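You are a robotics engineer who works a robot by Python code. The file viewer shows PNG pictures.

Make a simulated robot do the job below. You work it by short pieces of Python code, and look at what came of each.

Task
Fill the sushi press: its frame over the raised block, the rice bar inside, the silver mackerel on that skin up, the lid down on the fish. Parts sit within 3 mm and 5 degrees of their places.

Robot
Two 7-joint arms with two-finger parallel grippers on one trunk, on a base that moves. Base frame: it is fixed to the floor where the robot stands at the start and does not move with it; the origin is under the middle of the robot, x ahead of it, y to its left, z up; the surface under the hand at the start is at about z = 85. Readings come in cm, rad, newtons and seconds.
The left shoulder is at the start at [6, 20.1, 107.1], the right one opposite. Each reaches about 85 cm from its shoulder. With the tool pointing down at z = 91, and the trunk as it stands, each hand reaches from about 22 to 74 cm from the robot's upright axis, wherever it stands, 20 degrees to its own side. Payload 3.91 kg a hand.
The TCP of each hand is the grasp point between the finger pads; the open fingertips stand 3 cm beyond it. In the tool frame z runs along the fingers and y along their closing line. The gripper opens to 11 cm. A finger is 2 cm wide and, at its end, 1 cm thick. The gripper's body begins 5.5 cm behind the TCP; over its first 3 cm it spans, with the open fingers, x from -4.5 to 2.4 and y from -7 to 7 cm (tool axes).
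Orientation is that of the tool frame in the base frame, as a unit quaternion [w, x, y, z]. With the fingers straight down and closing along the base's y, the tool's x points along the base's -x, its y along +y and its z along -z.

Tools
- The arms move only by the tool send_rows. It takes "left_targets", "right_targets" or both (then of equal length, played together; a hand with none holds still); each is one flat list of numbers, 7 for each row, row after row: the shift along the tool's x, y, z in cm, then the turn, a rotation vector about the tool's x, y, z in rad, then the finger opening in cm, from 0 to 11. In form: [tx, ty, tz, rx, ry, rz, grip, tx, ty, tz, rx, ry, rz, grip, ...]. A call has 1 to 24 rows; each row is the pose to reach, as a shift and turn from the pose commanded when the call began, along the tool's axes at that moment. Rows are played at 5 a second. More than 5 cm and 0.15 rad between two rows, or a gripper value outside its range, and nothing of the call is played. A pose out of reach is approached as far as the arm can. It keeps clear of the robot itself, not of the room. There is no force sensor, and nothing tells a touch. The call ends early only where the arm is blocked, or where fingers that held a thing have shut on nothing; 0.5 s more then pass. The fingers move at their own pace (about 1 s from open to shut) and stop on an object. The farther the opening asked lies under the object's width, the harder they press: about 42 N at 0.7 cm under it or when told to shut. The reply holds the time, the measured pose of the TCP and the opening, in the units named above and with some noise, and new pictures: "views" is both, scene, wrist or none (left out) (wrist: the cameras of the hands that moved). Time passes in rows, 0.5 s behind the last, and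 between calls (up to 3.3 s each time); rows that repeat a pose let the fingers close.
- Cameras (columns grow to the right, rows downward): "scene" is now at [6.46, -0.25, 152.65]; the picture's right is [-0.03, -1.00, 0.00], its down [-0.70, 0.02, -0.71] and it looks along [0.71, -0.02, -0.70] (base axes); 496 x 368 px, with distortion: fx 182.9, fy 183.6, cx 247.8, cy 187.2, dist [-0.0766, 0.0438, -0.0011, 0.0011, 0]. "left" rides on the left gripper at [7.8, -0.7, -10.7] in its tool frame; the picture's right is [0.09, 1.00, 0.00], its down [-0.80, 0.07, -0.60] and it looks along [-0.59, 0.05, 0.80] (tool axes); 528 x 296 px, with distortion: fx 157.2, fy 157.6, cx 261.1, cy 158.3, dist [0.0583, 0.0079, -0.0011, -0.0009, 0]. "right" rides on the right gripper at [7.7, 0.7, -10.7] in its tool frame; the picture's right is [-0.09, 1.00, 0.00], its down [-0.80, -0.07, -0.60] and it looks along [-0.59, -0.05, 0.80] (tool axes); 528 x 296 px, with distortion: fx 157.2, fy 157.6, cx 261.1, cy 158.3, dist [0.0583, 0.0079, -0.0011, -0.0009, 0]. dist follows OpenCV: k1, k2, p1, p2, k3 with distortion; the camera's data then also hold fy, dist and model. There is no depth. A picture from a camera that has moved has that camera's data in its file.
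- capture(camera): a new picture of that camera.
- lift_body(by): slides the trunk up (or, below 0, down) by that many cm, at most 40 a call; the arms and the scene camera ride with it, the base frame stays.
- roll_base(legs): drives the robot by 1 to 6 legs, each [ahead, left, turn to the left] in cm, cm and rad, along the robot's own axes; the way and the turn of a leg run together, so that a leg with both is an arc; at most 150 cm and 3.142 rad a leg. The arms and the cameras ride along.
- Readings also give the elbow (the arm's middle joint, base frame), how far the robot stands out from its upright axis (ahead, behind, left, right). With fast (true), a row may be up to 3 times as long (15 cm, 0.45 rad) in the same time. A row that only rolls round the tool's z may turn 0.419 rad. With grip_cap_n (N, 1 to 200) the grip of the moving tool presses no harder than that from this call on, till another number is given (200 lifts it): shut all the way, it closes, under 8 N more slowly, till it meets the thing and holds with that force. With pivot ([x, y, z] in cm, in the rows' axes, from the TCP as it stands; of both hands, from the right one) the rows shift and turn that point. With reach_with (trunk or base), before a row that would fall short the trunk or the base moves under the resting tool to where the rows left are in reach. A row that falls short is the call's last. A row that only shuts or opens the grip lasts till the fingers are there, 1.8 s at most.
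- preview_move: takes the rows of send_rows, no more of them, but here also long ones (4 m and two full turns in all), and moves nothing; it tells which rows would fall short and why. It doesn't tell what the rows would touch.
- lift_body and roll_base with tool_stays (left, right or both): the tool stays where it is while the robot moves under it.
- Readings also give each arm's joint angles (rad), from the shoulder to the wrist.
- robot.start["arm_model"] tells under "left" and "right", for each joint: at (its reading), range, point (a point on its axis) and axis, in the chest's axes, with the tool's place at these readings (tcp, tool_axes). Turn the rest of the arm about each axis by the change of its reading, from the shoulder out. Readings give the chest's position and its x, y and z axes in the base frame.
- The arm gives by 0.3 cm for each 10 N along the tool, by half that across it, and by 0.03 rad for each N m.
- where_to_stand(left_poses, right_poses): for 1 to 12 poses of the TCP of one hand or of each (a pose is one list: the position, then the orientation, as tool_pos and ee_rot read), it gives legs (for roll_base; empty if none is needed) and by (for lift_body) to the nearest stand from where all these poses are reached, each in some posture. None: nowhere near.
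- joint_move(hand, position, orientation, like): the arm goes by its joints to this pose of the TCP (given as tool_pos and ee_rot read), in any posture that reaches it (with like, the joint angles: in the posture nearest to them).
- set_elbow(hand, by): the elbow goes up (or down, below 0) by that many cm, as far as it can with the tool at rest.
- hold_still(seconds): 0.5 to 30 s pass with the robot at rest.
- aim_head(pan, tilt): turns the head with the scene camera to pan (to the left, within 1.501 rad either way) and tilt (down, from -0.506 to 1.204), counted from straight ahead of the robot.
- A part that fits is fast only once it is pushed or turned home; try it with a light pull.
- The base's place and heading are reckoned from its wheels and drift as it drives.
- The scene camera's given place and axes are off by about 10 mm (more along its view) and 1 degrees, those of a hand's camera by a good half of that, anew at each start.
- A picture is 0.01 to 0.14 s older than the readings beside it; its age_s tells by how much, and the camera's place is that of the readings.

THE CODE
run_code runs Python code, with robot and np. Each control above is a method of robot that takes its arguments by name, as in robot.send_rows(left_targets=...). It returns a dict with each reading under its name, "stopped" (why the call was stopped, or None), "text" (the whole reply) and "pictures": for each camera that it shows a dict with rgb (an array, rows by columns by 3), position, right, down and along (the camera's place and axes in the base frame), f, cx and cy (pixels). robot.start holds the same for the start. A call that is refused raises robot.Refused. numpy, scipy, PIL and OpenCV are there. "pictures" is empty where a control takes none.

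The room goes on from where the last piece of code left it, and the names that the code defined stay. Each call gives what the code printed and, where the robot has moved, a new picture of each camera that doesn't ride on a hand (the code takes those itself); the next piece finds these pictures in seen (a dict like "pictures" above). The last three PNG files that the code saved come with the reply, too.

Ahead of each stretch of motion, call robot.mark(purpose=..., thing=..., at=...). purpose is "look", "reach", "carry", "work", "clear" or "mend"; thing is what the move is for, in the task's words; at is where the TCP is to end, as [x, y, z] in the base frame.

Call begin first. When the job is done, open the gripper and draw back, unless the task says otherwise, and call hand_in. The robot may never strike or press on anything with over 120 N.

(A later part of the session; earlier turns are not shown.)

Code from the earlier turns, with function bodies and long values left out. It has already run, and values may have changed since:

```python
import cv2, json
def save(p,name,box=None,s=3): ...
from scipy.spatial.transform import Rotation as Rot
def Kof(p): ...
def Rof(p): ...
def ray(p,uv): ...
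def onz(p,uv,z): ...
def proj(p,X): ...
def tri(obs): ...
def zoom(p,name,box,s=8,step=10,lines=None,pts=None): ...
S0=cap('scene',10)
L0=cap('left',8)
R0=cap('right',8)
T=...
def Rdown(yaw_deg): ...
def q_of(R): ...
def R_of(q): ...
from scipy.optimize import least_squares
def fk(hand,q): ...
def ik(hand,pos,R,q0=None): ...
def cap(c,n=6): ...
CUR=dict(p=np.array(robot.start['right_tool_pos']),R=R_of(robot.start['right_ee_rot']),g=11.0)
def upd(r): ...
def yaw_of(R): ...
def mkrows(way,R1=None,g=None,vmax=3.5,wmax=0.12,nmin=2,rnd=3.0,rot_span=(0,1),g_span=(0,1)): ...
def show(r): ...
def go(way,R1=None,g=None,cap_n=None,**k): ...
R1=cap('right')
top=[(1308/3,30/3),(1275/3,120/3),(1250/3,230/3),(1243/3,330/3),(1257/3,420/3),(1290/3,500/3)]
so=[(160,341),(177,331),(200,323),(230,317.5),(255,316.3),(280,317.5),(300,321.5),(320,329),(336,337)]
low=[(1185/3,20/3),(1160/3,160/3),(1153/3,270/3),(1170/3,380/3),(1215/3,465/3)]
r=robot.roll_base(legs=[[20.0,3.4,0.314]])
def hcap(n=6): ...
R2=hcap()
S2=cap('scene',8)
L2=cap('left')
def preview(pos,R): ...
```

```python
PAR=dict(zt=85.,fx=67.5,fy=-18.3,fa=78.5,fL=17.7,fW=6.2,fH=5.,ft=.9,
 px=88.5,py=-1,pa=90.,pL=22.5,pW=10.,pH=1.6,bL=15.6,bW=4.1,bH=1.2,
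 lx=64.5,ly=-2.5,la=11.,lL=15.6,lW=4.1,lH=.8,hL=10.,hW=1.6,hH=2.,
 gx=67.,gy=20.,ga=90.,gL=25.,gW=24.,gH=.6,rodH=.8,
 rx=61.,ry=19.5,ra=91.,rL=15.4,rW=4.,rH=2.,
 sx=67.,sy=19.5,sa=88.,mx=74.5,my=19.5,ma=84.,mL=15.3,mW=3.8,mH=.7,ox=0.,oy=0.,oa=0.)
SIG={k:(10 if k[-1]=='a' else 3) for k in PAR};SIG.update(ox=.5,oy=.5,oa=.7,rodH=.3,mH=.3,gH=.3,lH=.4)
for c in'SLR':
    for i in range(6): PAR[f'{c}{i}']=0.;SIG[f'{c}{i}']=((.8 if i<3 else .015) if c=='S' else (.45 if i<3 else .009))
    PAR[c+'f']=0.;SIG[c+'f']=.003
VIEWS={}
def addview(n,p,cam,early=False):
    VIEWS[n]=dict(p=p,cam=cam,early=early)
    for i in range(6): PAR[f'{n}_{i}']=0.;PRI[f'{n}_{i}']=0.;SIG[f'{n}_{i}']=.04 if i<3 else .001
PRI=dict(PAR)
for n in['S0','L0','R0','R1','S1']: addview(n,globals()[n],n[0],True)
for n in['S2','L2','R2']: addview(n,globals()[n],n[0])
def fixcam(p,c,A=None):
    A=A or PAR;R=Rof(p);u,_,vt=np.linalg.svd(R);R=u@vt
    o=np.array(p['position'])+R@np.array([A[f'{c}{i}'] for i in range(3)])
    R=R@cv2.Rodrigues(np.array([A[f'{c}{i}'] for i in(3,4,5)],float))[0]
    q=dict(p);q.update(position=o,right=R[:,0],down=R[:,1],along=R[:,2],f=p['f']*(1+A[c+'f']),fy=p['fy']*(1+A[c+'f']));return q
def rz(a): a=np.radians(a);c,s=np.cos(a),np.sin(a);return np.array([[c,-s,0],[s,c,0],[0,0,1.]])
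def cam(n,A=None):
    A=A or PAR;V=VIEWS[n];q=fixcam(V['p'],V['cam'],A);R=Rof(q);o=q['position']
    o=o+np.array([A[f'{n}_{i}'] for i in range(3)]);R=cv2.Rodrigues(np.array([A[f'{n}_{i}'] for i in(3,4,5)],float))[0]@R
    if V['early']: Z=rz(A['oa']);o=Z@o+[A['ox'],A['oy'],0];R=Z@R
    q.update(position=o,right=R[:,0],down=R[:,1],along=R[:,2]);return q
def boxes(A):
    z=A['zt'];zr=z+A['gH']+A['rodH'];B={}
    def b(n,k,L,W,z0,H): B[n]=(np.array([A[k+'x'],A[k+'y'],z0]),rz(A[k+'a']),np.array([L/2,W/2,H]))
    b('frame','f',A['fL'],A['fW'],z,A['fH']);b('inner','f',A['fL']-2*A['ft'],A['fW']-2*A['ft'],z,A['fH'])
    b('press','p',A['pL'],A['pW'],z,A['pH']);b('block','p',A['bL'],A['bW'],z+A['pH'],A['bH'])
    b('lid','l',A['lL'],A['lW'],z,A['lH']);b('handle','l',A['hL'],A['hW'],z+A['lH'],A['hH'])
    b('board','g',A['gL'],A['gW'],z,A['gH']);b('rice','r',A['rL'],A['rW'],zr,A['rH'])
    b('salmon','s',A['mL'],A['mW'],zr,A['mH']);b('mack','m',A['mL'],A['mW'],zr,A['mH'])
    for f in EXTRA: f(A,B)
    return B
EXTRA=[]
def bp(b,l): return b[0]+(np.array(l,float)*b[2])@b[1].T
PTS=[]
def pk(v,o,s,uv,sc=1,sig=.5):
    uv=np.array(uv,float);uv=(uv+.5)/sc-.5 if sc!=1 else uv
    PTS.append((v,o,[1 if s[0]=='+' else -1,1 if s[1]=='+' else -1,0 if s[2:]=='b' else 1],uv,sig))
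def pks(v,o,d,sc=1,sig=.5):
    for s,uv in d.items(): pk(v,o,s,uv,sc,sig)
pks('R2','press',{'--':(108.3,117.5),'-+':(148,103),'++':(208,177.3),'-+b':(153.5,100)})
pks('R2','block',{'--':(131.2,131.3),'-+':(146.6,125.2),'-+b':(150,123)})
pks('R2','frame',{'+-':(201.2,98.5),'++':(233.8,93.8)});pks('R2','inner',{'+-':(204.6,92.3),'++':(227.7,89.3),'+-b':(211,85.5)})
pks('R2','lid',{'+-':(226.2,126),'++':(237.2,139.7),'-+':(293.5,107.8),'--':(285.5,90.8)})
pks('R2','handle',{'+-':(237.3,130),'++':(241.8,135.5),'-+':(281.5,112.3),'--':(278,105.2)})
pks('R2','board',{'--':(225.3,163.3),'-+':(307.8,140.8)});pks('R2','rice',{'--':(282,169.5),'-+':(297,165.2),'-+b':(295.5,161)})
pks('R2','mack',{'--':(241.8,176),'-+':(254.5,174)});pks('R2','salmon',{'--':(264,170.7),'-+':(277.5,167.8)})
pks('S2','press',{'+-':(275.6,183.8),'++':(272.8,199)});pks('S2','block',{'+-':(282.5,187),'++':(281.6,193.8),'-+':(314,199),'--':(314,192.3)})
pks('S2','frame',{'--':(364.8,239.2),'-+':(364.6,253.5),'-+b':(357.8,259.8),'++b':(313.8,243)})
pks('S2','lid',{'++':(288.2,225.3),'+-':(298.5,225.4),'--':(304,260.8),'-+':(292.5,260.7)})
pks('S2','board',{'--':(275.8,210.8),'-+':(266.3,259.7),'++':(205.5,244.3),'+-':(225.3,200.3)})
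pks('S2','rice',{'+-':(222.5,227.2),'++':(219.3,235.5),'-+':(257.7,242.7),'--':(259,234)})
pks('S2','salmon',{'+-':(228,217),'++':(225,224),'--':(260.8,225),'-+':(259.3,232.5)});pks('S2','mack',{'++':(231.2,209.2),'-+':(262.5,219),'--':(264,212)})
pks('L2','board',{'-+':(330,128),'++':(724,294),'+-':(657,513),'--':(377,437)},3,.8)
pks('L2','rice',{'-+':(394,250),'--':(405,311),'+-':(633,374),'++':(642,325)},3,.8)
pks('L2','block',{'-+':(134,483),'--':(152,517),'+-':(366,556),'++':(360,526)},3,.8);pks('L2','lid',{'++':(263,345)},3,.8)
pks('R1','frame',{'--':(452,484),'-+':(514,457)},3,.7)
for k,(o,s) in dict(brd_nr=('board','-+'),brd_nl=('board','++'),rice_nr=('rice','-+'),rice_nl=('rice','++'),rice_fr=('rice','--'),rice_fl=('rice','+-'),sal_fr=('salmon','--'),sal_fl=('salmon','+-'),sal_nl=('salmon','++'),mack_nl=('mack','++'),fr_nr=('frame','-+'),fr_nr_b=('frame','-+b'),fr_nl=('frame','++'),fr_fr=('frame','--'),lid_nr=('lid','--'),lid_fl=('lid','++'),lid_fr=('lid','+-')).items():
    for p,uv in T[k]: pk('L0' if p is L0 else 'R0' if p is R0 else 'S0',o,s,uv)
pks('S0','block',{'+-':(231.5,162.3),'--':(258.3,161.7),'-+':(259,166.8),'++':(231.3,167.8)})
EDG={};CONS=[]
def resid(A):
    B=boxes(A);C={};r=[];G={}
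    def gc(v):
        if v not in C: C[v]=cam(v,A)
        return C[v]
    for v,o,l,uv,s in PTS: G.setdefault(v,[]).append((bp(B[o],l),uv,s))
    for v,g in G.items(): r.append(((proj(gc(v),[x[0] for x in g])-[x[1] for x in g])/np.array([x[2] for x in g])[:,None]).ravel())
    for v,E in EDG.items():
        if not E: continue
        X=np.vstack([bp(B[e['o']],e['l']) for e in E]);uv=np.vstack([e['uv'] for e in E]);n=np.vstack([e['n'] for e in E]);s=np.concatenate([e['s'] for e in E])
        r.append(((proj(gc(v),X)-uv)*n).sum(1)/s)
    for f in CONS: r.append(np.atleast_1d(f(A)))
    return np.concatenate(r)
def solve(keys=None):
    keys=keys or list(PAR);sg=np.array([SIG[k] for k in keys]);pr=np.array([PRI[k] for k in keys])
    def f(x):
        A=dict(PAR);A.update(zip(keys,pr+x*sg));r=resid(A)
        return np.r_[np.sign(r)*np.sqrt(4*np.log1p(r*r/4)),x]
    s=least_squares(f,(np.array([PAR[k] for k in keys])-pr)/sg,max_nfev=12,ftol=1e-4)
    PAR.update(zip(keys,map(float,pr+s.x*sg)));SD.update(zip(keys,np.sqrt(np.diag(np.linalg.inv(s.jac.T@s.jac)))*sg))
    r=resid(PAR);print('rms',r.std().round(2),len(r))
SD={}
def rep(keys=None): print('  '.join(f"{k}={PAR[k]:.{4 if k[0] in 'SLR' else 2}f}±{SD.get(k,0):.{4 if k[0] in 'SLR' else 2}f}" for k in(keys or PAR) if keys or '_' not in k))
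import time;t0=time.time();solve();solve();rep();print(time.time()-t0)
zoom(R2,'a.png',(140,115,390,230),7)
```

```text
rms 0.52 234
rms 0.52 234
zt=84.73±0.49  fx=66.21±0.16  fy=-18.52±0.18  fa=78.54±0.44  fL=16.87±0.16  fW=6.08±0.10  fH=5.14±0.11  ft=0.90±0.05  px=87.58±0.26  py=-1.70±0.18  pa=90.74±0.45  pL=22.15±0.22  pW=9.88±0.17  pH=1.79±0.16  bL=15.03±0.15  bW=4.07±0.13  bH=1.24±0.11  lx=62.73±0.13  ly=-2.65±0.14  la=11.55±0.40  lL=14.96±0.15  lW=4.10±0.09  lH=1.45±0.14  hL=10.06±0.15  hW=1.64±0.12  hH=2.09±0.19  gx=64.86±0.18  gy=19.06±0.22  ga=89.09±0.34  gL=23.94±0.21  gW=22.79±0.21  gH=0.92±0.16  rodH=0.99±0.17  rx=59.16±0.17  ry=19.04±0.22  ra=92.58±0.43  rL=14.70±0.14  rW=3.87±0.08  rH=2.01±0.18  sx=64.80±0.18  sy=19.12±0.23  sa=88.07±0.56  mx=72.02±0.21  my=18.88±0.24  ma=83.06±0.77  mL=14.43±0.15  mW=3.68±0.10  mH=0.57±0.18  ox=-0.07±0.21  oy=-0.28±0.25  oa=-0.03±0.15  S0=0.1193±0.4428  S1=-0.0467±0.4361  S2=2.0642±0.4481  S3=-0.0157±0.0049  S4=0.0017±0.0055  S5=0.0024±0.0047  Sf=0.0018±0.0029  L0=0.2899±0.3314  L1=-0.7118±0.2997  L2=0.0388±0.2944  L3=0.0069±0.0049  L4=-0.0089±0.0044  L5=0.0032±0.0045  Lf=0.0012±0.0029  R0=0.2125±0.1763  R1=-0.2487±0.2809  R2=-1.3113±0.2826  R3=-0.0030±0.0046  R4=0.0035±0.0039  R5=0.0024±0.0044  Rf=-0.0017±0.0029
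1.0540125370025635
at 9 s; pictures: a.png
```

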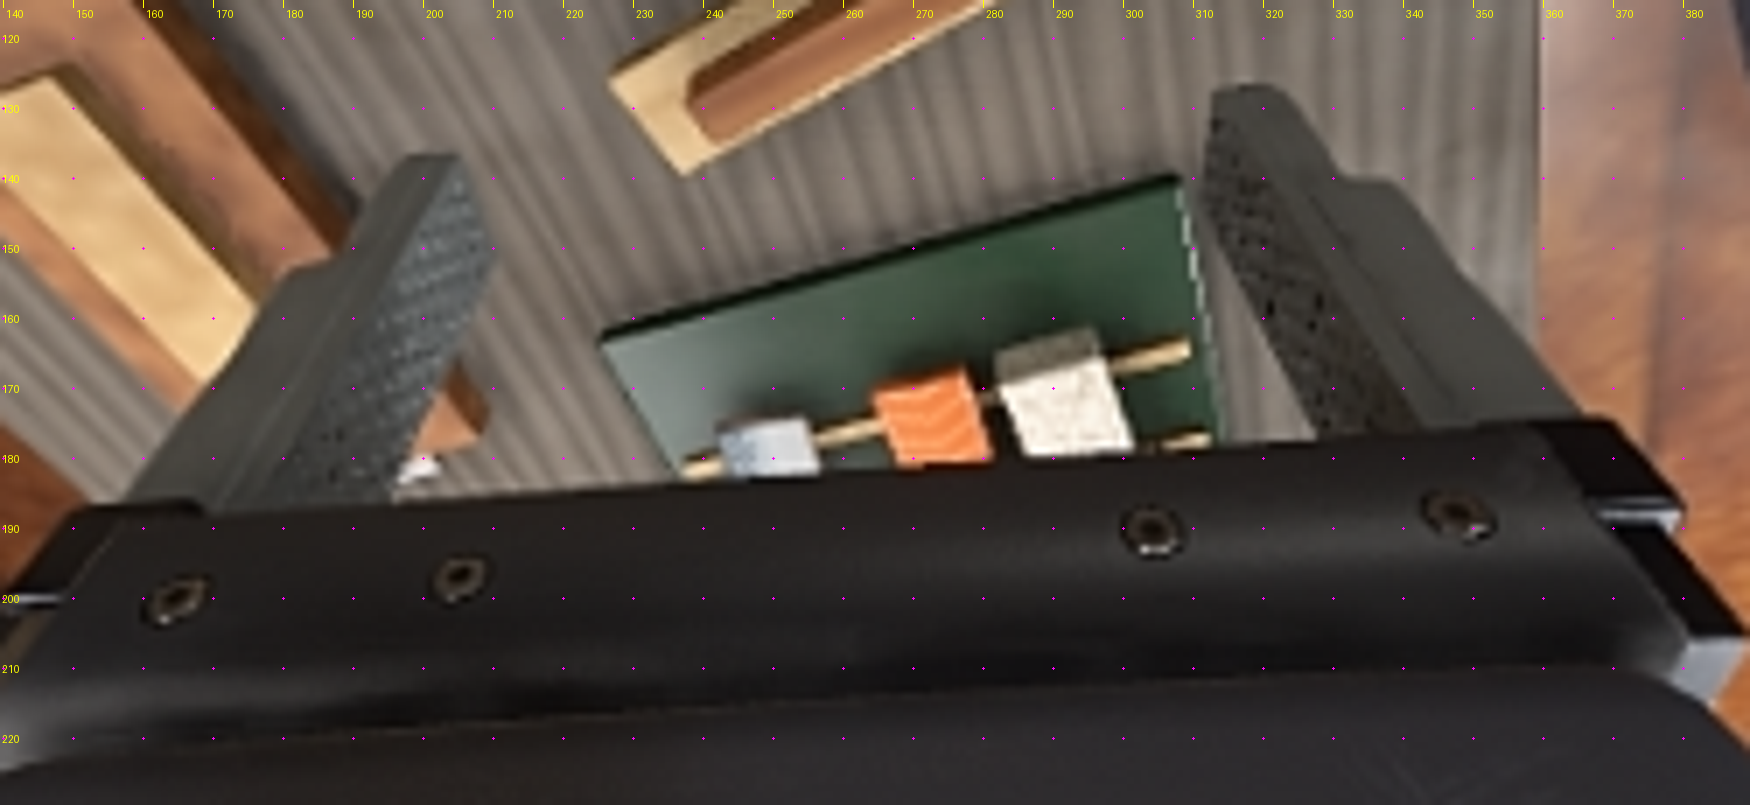

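```python
robot.mark(purpose='reach',thing='frame',at=[66.2,-18.5,90.6])
r=go([[66.2,-18.5,98]],Rdown(78.5),g=9.0)
R3=hcap();S3=cap('scene',8)
R0['tp']=np.array(robot.start['right_tool_pos']);R0['tR']=R_of(robot.start['right_ee_rot'])
for p in(R0,R1,R2,R3): print(p['tR'].inv().apply(p['position']-p['tp']).round(3),(p['tR'].inv().as_matrix()@Rof(p)).T.round(4).tolist())
save(R3,'a.png');zoom(R1,'b.png',(175,120,225,170),20,5);zoom(R1,'c.png',(300,115,350,165),20,5)
```

```text
t 11.2 stopped None pos [66.18, -18.47, 98.0] ypr [78.72  0.23  0.1 ] gap 8.99 q [0.314, 0.288, -0.002, 1.827, -0.41, 0.956, -1.185] chest [17.27, 5.34, 107.02] base [16.65, 5.22, 0.277]
[  7.892   0.598 -10.815] [[-0.0902, 0.996, -0.0038], [-0.7999, -0.0746, -0.5954], [-0.5933, -0.0507, 0.8034]]
[  7.751   0.745 -10.71 ] [[-0.0864, 0.9962, 0.0], [-0.8016, -0.0695, -0.5938], [-0.5917, -0.0512, 0.8046]]
[  7.758   0.896 -10.829] [[-0.0897, 0.9959, -0.0005], [-0.7998, -0.0723, -0.5959], [-0.5936, -0.053, 0.8031]]
[  7.865   0.83  -10.614] [[-0.0891, 0.996, 0.0009], [-0.802, -0.0711, -0.593], [-0.5906, -0.0537, 0.8052]]
at 11 s; pictures: scene, a.png, b.png, c.png
```

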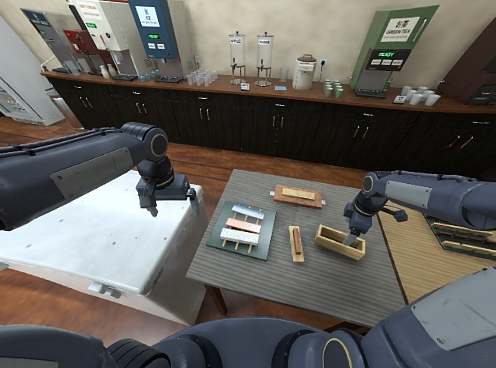

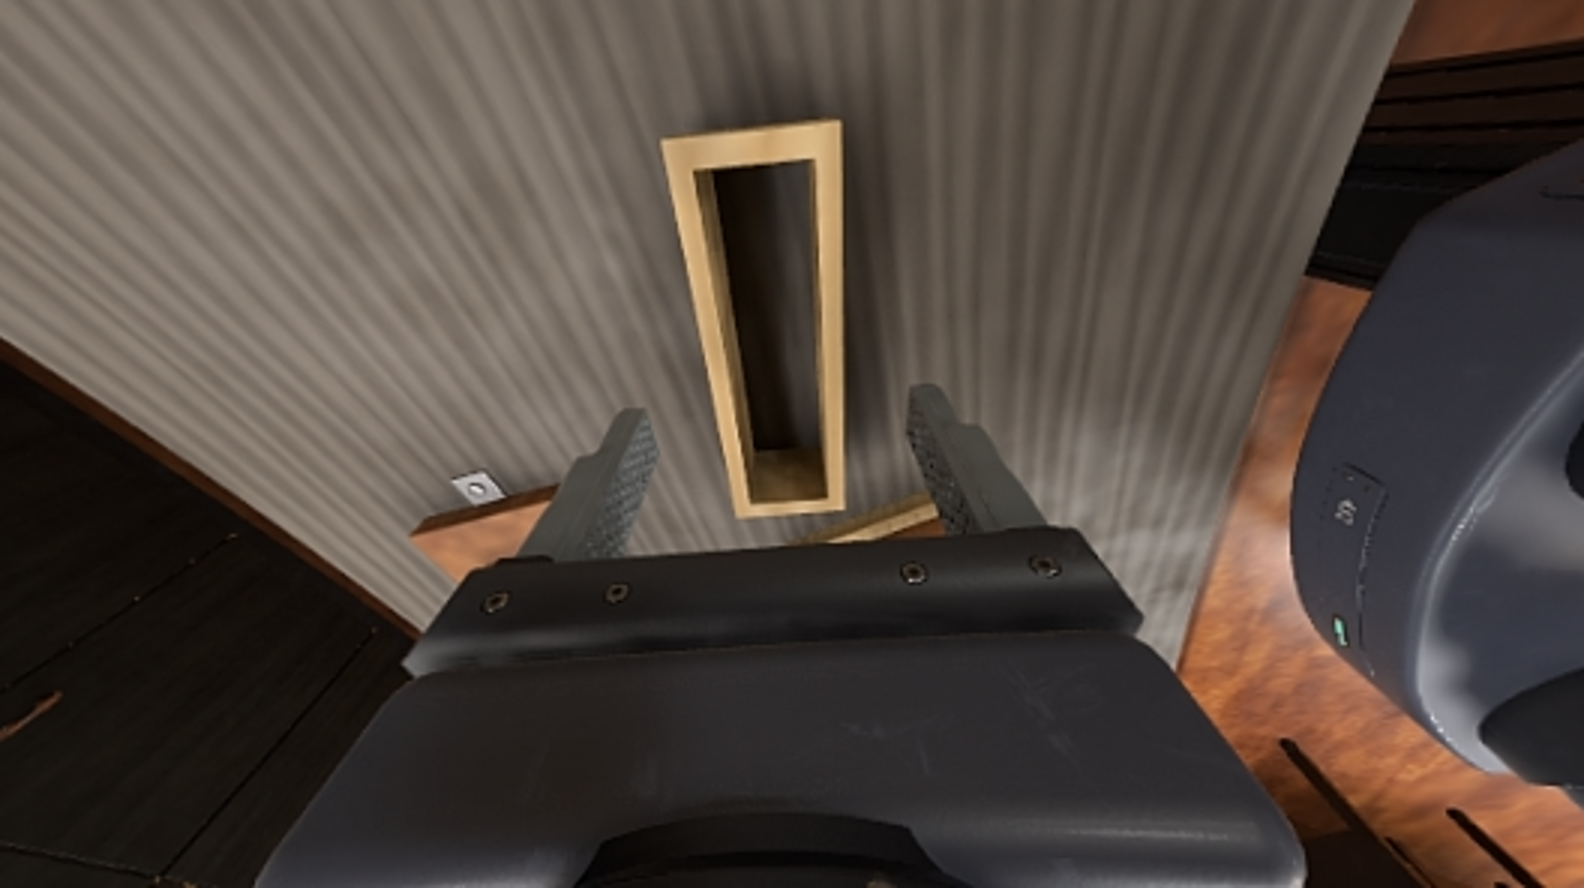

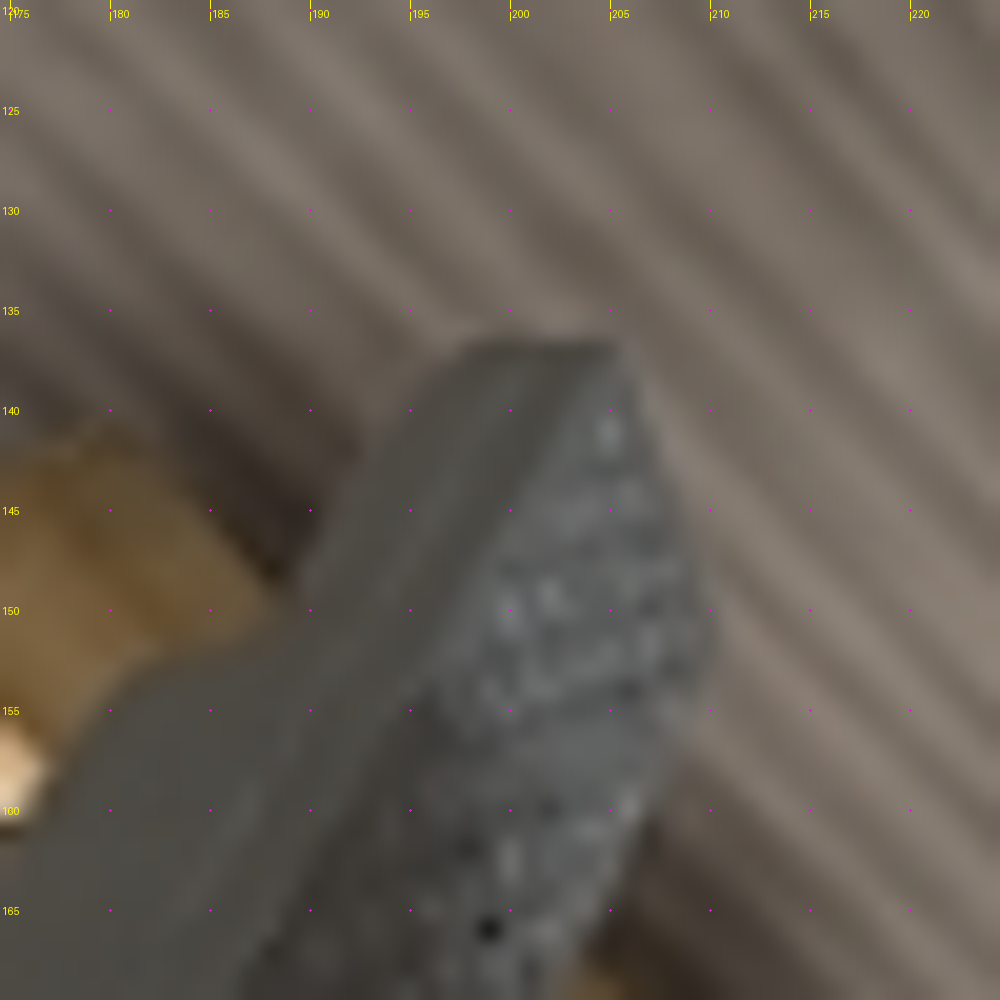

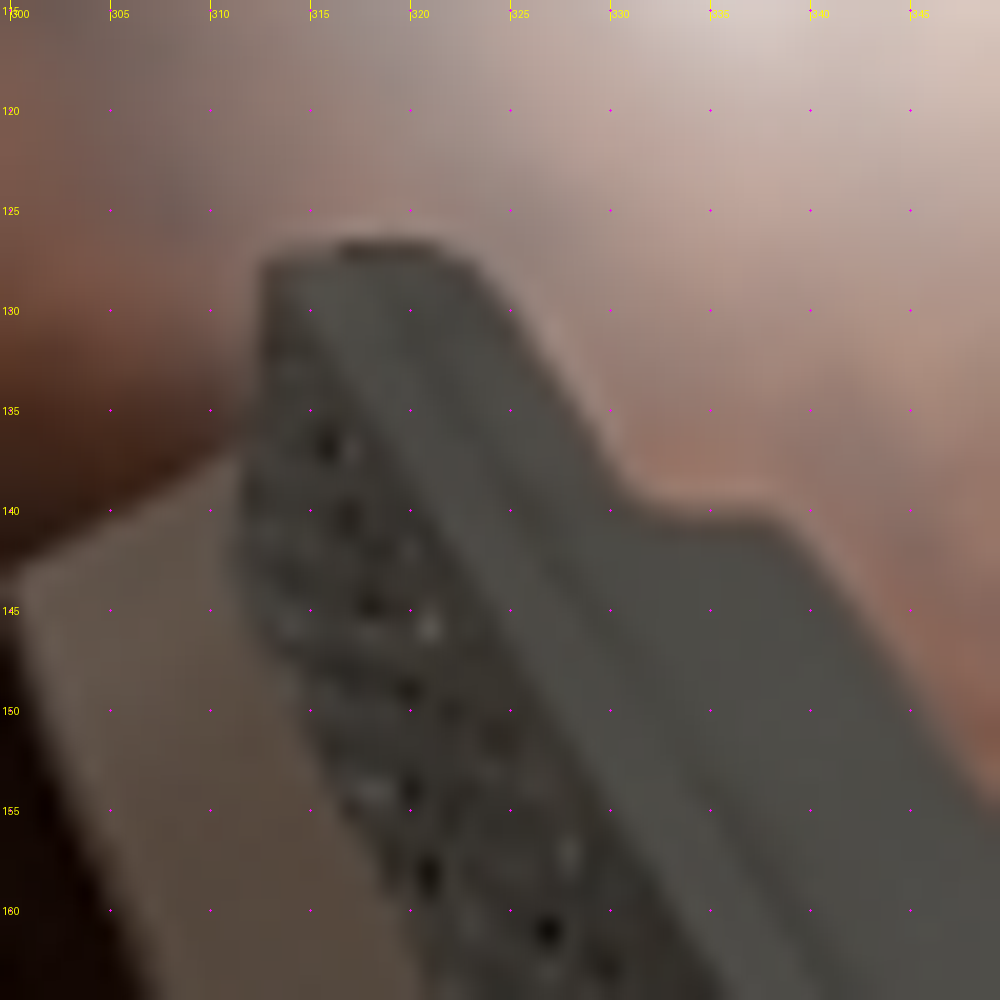

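```python
from scipy.ndimage import map_coordinates
TC_p=np.array([7.76,0.71,-10.72]);al=np.array([-0.592,-0.0535,0.8042]);al/=np.linalg.norm(al);ri=np.array([-0.09,0.9959,0]);ri-=al*(ri@al);ri/=np.linalg.norm(ri);TC_R=np.array([ri,np.cross(al,ri),al]).T
def toolpose(p):
    u,_,vt=np.linalg.svd(Rof(p)@TC_R.T);R=u@vt;return p['position']-R@TC_p,Rot.from_matrix(R)
for p in(R0,R1,R2,R3):
    a,b=toolpose(p);print(a.round(2),yaw_of(b).round(2),'|',p['tp'],yaw_of(p['tR']).round(2))
TCAM=dict(R0);TCAM.update(position=TC_p,right=TC_R[:,0],down=TC_R[:,1],along=TC_R[:,2])
def addpar(k,v,s): PAR[k]=v;PRI[k]=v;SIG[k]=s
addpar('tw',1.0,.08);addpar('tz',3.0,.05);addpar('tg',0.,.05);addpar('wx',2.3,.3);addpar('wz',-6.,1.5);addpar('w1',2.5,1);addpar('w2',4.5,1)
SIG['R2']=SIG['L2']=1.0;SIG['S2']=2.0
FING=[(11.0,1,-1,(205.5,136.4),.3),(11.0,1,1,(312.5,127.2),.3),(11.0,-1,-1,(210.6,152.3),.5),(11.0,-1,1,(311.0,144.2),.5)]
def fcons(A):
    c=fixcam(TCAM,'R',A)
    r=[(proj(c,[sx*A['tw'],sy*(g+A['tg'])/2,A['tz']])[0]-uv)/s for g,sx,sy,uv,s in FING]
    r+=[(proj(c,[A['wx'],y,A['wz']])[0]-uv)/.5 for y,uv in[(-A['w1'],(205.3,197)),(A['w1'],(304,190.3)),(-A['w2'],(164.7,200.3)),(A['w2'],(347.7,187.9))]]
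    return np.concatenate(r)
CONS[:]=[fcons]
addview('R3',R3,'R');addview('S3',S3,'S')
pks('R3','frame',{'--':(661,141),'-+':(841,121),'+-':(737,518),'++':(845,510)},3)
solve();rep();print(fcons(PAR).round(1))
def hit(o,X,b):
    c,R,h=b;o2=(o-c)@R;d=(X-o)@R;lo=np.array([-h[0],-h[1],0])+.02;hi=h-.02
    with np.errstate(divide='ignore',invalid='ignore'):
        t1=(lo-o2)/d;t2=(hi-o2)/d
    tn=np.minimum(t1,t2).max(1);tf=np.maximum(t1,t2).min(1)
    return (tn<tf)&(tn<1)&(tf>0)
def solids(B,objs):
    S=[]
    for o in objs:
        if o.startswith('inner'): continue
        if o.startswith('frame'):
            c,R,h=B[o];t=PAR['ft']
            for s in(-1,1): S+=[(c+R@[0,s*(h[1]-t/2),0],R,np.array([h[0],t/2,h[2]])),(c+R@[s*(h[0]-t/2),0,0],R,np.array([t/2,h[1],h[2]]))]
        else: S.append(B[o])
    return S
def gripmask(gap,c='R'):
    m=np.zeros((296,528),np.uint8);tc=fixcam(TCAM,'R')
    cv2.fillPoly(m,[np.array([(84,296),(132,220),(146,186),(360,173),(372,173),(391,205),(436,296)])],1)
    for s in(-1,1):
        for th,z1 in((1.1,3.05),(1.8,.3)):
            X=[[x,s*(gap/2+y),z] for x in(-1.05,1.05) for y in(0,th) for z in(-5.5,z1)]
            cv2.fillPoly(m,[cv2.convexHull(proj(tc,X).round().astype(np.int32))],1)
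    if c=='L': m=np.roll(m[:,::-1],-5,1);m=cv2.dilate(m,np.ones((21,13),np.uint8))
    return cv2.dilate(m,np.ones((7,7),np.uint8))
def edges(v,objs,mask=None,rng=1.5,sig=.35,topo=(),occ=(),skip=()):
    c=cam(v);B=boxes(PAR);S=solids(B,list(objs)+list(occ));img=np.array(c['rgb'],float);H,W=img.shape[:2];cand=[]
    for o in objs:
        for top in(1,0):
            for nm,a,b in[('v-',(-1,-1),(1,-1)),('v+',(-1,1),(1,1)),('u-',(-1,-1),(-1,1)),('u+',(1,-1),(1,1))]:
                a=np.array([*a,top],float);b=np.array([*b,top],float)
                if ((bp(B[o],[a,b])-c['position'])@c['along']).min()<1: continue
                n=int(min(150,np.linalg.norm(np.diff(proj(c,bp(B[o],[a,b])),axis=0))))
                if n<5: continue
                s=np.linspace(0,1,n+1);l=a+(b-a)*s[:,None];X=bp(B[o],l);uv=proj(c,X)
                t=np.gradient(uv,axis=0);t/=np.linalg.norm(t,axis=1)[:,None];nn=np.stack([-t[:,1],t[:,0]],1)
                ok=(uv[:,0]>3)&(uv[:,0]<W-4)&(uv[:,1]>3)&(uv[:,1]<H-4)
                for sb in S: ok&=~hit(c['position'],X,sb)
                if mask is not None: ok&=mask[np.clip(uv[:,1].round(),0,H-1).astype(int),np.clip(uv[:,0].round(),0,W-1).astype(int)]==0
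                if ok.any(): cand.append((o,top,l[ok],uv[ok],nn[ok],nm))
    E=[];ts=np.arange(-rng-.5,rng+.51,.125)
    for i,(o,top,l,uv,nn,nm) in enumerate(cand):
        if (not top and o in topo) or (o,nm,top) in skip: continue
        oth=np.vstack([x[3] for j,x in enumerate(cand) if j!=i]+[[[-99,-99]]])
        ok=np.linalg.norm(uv[:,None]-oth[None],axis=2).min(1)>(2.2 if VIEWS[v]['cam']!='L' else 3.2)
        l,uv,nn=l[ok],uv[ok],nn[ok]
        if len(l)<3: continue
        tt=np.stack([nn[:,1],-nn[:,0]],1);pr=0
        for k in(-1,0,1):
            Q=uv[:,None]+nn[:,None]*ts[None,:,None]+k*tt[:,None]
            pr=pr+np.stack([map_coordinates(img[...,ch],[Q[...,1],Q[...,0]],order=3) for ch in range(3)],-1)/3
        g=np.linalg.norm(pr[:,8:]-pr[:,:-8],axis=2);k=g.argmax(1);off=ts[4:-4][k]
        ok=(k>0)&(k<g.shape[1]-1)&(g.max(1)>14)
        if ok.sum()<3: continue
        E.append(dict(o=o,nm=nm,top=top,l=l[ok],uv=(uv+nn*off[:,None])[ok],n=nn[ok],s=np.full(ok.sum(),sig*(1 if top else 1.5)*max(1,np.sqrt(ok.sum()/5)))))
    EDG[v]=E
def wire(objs,tops=(1,)):
    B=boxes(PAR);return [bp(B[o],[(-1,-1,t),(1,-1,t),(1,1,t),(-1,1,t),(-1,-1,t)]) for o in objs for t in tops]
def erep(v):
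    B=boxes(PAR);c=cam(v)
    print(v,'; '.join(f"{e['o']} {e['nm']}{e['top']} n{len(e['l'])} {np.median(((proj(c,bp(B[e['o']],e['l']))-e['uv'])*e['n']).sum(1)):.2f}" for e in EDG[v]))
ALL=['frame','inner','press','block','lid','handle','board','rice','salmon','mack']
def polymask(*ps):
    m=np.zeros((368,496),np.uint8)
    for p in ps: cv2.fillPoly(m,[np.array(p)],1)
    return m
mL=[(140,160),(188,172),(195,187),(201,218),(190,218),(186,203),(140,203)]
MASK=dict(R0=gripmask(11),R1=gripmask(11),R2=gripmask(11),R3=gripmask(9),L0=gripmask(11,'L'),L2=gripmask(11,'L'),
 S0=polymask(mL,[(278,173),(340,150),(340,191),(288,191),(286,209),(276,209)]),S1=polymask(mL),S2=polymask([(314,180),(350,180),(341,224),(331,229),(323,241),(313,238),(318,210),(314,200)]),S3=polymask([(338,200),(380,200),(366,235),(352,249),(340,244)]))
PTS[:]=[(v,o,l,uv,max(s,1.0)) for v,o,l,uv,s in PTS]
for it in range(2):
    for v in MASK: edges(v,ALL,MASK[v],sig=.5 if v[0]=='L' else .35)
    solve()
rep();erep('R2');erep('R3');erep('S3')
zoom(cam('R2'),'a.png',(100,0,320,195),6,lines=wire(ALL));zoom(cam('R3'),'b.png',(130,30,330,200),7,lines=wire(ALL[:3],(0,1)))
```

```text
[ 41.28 -16.73 113.73] [-0.01  0.02  0.09] | [ 41.39 -16.66 113.62] [ 0.    0.11 -0.11]
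[ 38.76 -23.97 108.02] [ 6.021e+01  2.000e-02 -3.000e-02] | [ 38.81 -24.01 108.04] [60.  0. -0.]
[ 60.96  -7.21 108.12] [ 7.58e+01  1.00e-02 -5.00e-02] | [ 61.14  -7.28 108.  ] [ 7.578e+01  2.000e-02 -1.600e-01]
[ 66.04 -18.57  97.88] [78.77  0.21 -0.  ] | [ 66.18 -18.47  98.  ] [78.72  0.23  0.1 ]
rms 0.51 258
zt=84.90±0.19  fx=66.25±0.05  fy=-18.33±0.06  fa=78.45±0.22  fL=16.71±0.09  fW=5.97±0.06  fH=5.09±0.11  ft=0.87±0.05  px=87.48±0.17  py=-1.70±0.12  pa=90.68±0.36  pL=21.98±0.15  pW=9.80±0.15  pH=1.78±0.15  bL=14.90±0.12  bW=4.03±0.12  bH=1.23±0.11  lx=62.82±0.08  ly=-2.57±0.10  la=11.38±0.31  lL=14.84±0.11  lW=4.08±0.08  lH=1.46±0.13  hL=9.97±0.13  hW=1.62±0.12  hH=2.10±0.18  gx=64.98±0.13  gy=18.96±0.17  ga=88.95±0.24  gL=23.75±0.15  gW=22.59±0.16  gH=0.96±0.14  rodH=0.97±0.17  rx=59.33±0.12  ry=18.95±0.17  ra=92.45±0.35  rL=14.59±0.10  rW=3.84±0.08  rH=2.00±0.17  sx=64.93±0.13  sy=19.01±0.18  sa=87.90±0.50  mx=72.08±0.16  my=18.75±0.19  ma=82.87±0.72  mL=14.33±0.12  mW=3.65±0.10  mH=0.55±0.18  ox=0.04±0.13  oy=-0.07±0.20  oa=0.00±0.14  S0=0.0932±0.4181  S1=-0.1374±0.3852  S2=2.8211±0.3524  S3=-0.0163±0.0047  S4=0.0042±0.0051  S5=0.0040±0.0033  Sf=0.0002±0.0029  L0=-0.0165±0.2582  L1=-0.5642±0.2359  L2=0.2716±0.2308  L3=0.0068±0.0048  L4=-0.0098±0.0039  L5=0.0054±0.0028  Lf=0.0013±0.0029  R0=0.1445±0.0492  R1=0.0184±0.0695  R2=-1.1657±0.1110  R3=0.0006±0.0035  R4=0.0028±0.0027  R5=0.0048±0.0020  Rf=-0.0003±0.0026  tw=1.00±0.02  tz=3.00±0.05  tg=0.02±0.05  wx=2.19±0.18  wz=-6.20±0.17  w1=2.55±0.08  w2=4.66±0.14
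[-0.   0.1  0.2  0.1  0.8 -0.  -0.8  0.  -0.   0.1 -0.   0.1 -0.1 -0.1
 -0.1 -0.1]
rms 0.28 4863
rms 0.3 5074
zt=84.71±0.14  fx=66.28±0.04  fy=-18.33±0.05  fa=78.40±0.17  fL=16.84±0.06  fW=6.02±0.03  fH=5.19±0.04  ft=0.90±0.01  px=87.50±0.10  py=-1.68±0.09  pa=90.82±0.23  pL=22.00±0.09  pW=9.98±0.06  pH=1.90±0.04  bL=14.95±0.09  bW=4.04±0.05  bH=1.23±0.03  lx=62.86±0.06  ly=-2.49±0.07  la=11.03±0.25  lL=14.88±0.07  lW=4.11±0.04  lH=1.43±0.04  hL=9.97±0.06  hW=1.75±0.04  hH=2.21±0.03  gx=65.10±0.10  gy=19.06±0.13  ga=88.80±0.19  gL=23.80±0.10  gW=22.54±0.10  gH=1.08±0.06  rodH=0.89±0.06  rx=59.31±0.09  ry=19.07±0.12  ra=92.62±0.27  rL=14.59±0.07  rW=3.83±0.04  rH=2.00±0.05  sx=64.97±0.12  sy=19.11±0.13  sa=87.98±0.46  mx=71.91±0.14  my=18.85±0.14  ma=83.01±0.84  mL=14.40±0.15  mW=3.50±0.13  mH=0.55±0.09  ox=-0.01±0.09  oy=-0.08±0.14  oa=-0.04±0.08  S0=-0.2853±0.2598  S1=-0.0999±0.2095  S2=2.7681±0.2898  S3=-0.0160±0.0025  S4=0.0071±0.0031  S5=0.0018±0.0022  Sf=-0.0010±0.0028  L0=0.4960±0.1910  L1=-0.6439±0.1661  L2=0.3868±0.1913  L3=0.0063±0.0029  L4=-0.0148±0.0027  L5=0.0038±0.0024  Lf=0.0013±0.0028  R0=0.1467±0.0382  R1=0.0369±0.0525  R2=-1.2549±0.1062  R3=0.0016±0.0021  R4=0.0029±0.0021  R5=0.0042±0.0019  Rf=0.0025±0.0022  tw=1.00±0.02  tz=3.00±0.05  tg=0.04±0.05  wx=2.17±0.16  wz=-6.22±0.16  w1=2.57±0.07  w2=4.69±0.12
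R2 frame v-1 n102 0.01; frame v+1 n96 0.00; frame u+1 n27 0.00; frame v+0 n100 -0.01; inner v-1 n104 -0.13; inner v+1 n93 0.14; inner u+1 n18 -0.01; inner v-0 n95 -0.02; inner u+0 n10 0.10; press v-1 n62 0.04; press v+1 n47 -0.12; press u-1 n3 -0.10; press v+0 n33 -0.04; block v-1 n40 -0.00; block v+1 n30 0.02; block v+0 n19 -0.09; lid v+1 n10 -0.03; lid u+1 n12 -0.03; handle v-1 n43 0.23; handle u+1 n3 -0.03; handle v-0 n41 -0.02; board v-1 n11 0.41; board v+1 n16 -0.17; board u-1 n82 0.16; board u-0 n78 -0.15; rice u-1 n10 -0.05; rice u-0 n9 0.07
R3 frame v-1 n123 0.01; frame v+1 n125 0.01; frame u-1 n4 -0.01; frame u+1 n31 0.14; inner v-1 n107 -0.01; inner v+1 n25 -0.11; inner u-1 n28 0.01; inner u+1 n21 -0.12; inner v-0 n91 -0.01; inner u+0 n10 0.08; press v-1 n4 0.04; press u-1 n33 0.02; press u-0 n31 -0.03; lid v-1 n12 -0.07; lid v-0 n4 0.24
S3 frame u-1 n9 0.00; frame u+1 n4 0.09; frame v+0 n39 0.03; inner u-1 n4 0.01; inner u+1 n3 0.02; press v-1 n40 0.01; press v+1 n44 0.01; press u-1 n11 -0.01; press u+1 n10 -0.13; press v+0 n40 0.10; block v-1 n26 0.11; lid v-1 n5 -0.02; board v-1 n31 -0.49; board u+1 n42 0.32; rice v-1 n10 0.03; rice v+1 n33 -0.09; rice u+1 n4 0.03; rice v+0 n32 0.03; salmon v-1 n29 0.11; mack v-1 n6 0.06
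at 11 s; pictures: a.png, b.png
```

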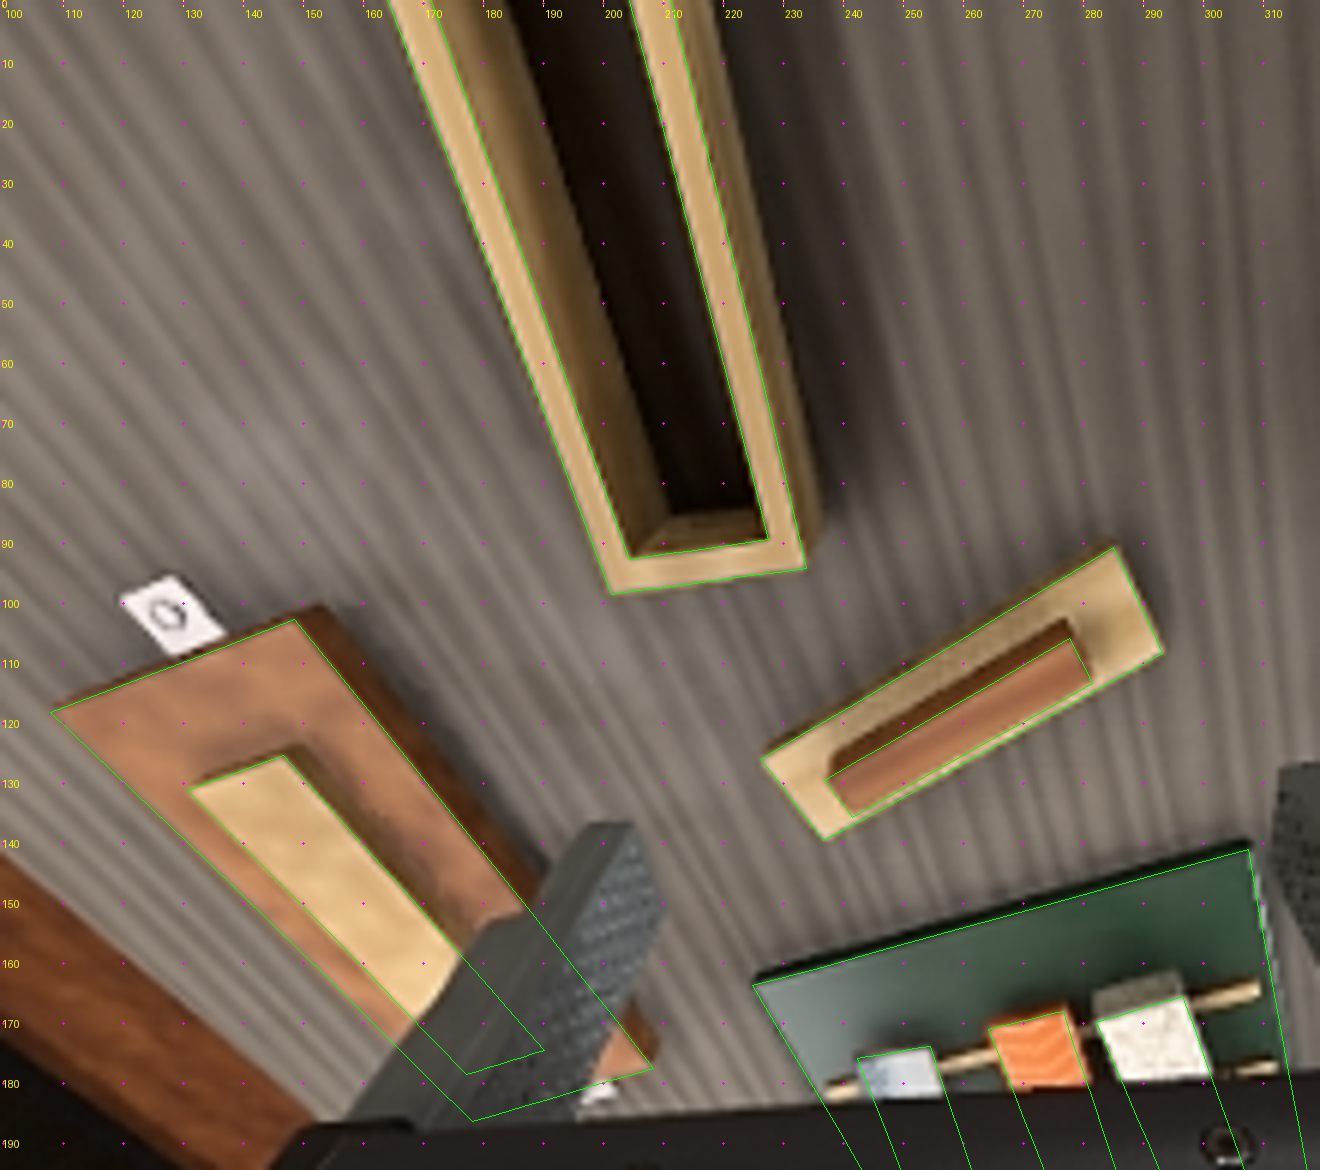

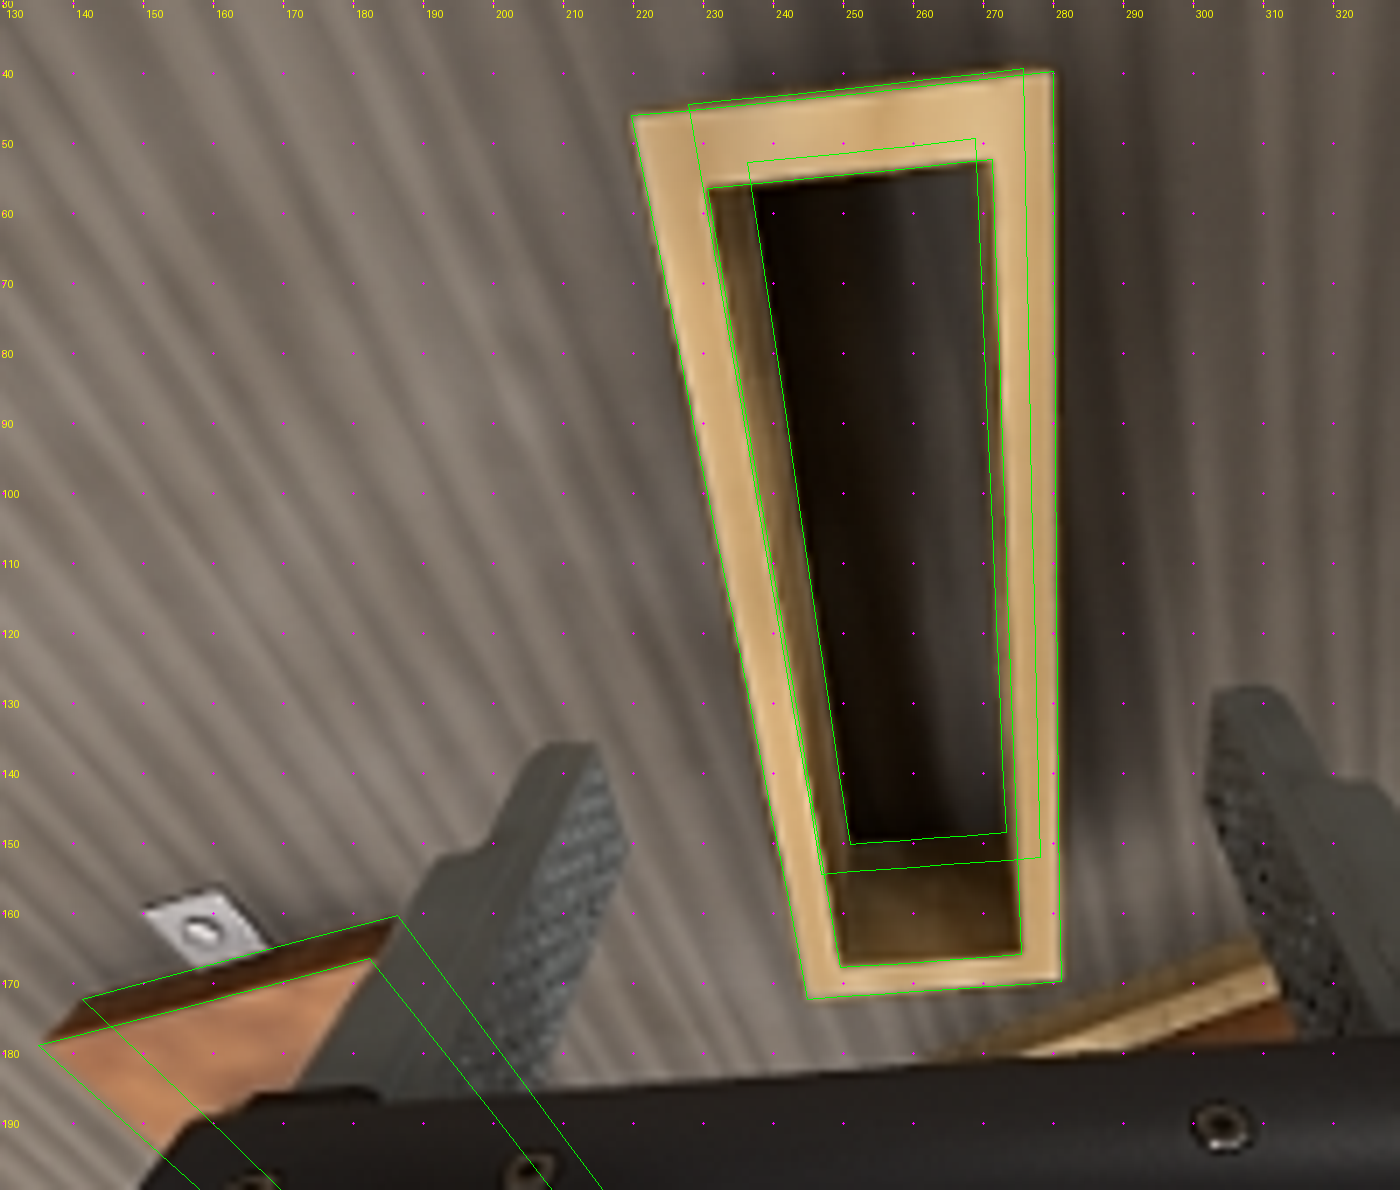

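```python
LOG=[]
def upd(r):
    CUR['p']=np.array(r['right_tool_pos']);CUR['R']=R_of(r['right_ee_rot']);CUR['r']={k:v for k,v in r.items() if k!='pictures'}
def fkw(r):
    p,M,_=fk('right',r['right_joint angles']);C=np.array(r['chest axes']).T
    return C@p+r['chest position'],Rot.from_matrix(C@M)
def hcap(n=6):
    p=cap('right',n);p['tp']=CUR['p'].copy();p['tR']=CUR['R'];p['r']=CUR['r'];a,b=toolpose(p);f,fR=fkw(CUR['r'])
    print(' cam-read',(a-p['tp']).round(2),(yaw_of(b)-yaw_of(p['tR'])).round(2),' fk-read',(f-p['tp']).round(2),(yaw_of(fR)-yaw_of(p['tR'])).round(2));return p
robot.mark(purpose='reach',thing='frame',at=[66.35,-18.3,90.6])
r=go([[66.36,-18.28,90.6]],Rdown(78.4),g=8.0,vmax=2.5)
R4=hcap()
def grip(g,cap_n=None,n=1):
    kw={} if cap_n is None else dict(grip_cap_n=cap_n)
    r=robot.send_rows(right_targets=[0,0,0,0,0,0,g]*n,**kw);upd(r);CUR['g']=g;show(r);return r
r=grip(5.0,25)
R5=hcap()
save(R4,'a.png');save(R5,'b.png')
```

```text
t 12.4 stopped None pos [66.18, -18.31, 90.74] ypr [78.23  0.   -0.  ] gap 8.04 q [0.342, 0.442, -0.04, 1.88, -0.461, 0.742, -1.136] chest [17.27, 5.34, 107.03] base [16.65, 5.22, 0.277]
 cam-read [ 0.12 -0.08 -0.07] [ 0.08 -0.08  0.14]  fk-read [-0.1  -0.03 -0.17] [-0.04  0.05  0.14]
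t 13.8 stopped None pos [66.2, -18.29, 90.58] ypr [ 7.823e+01 -2.000e-02  1.600e-01] gap 5.94 q [0.342, 0.438, -0.038, 1.883, -0.461, 0.74, -1.136] chest [17.27, 5.34, 107.02] base [16.65, 5.22, 0.277]
 cam-read [-0.01  0.08  0.09] [0.06 0.   0.07]  fk-read [-0.13  0.02  0.08] [ 0.03 -0.14  0.07]
at 14 s; pictures: scene, a.png, b.png
```

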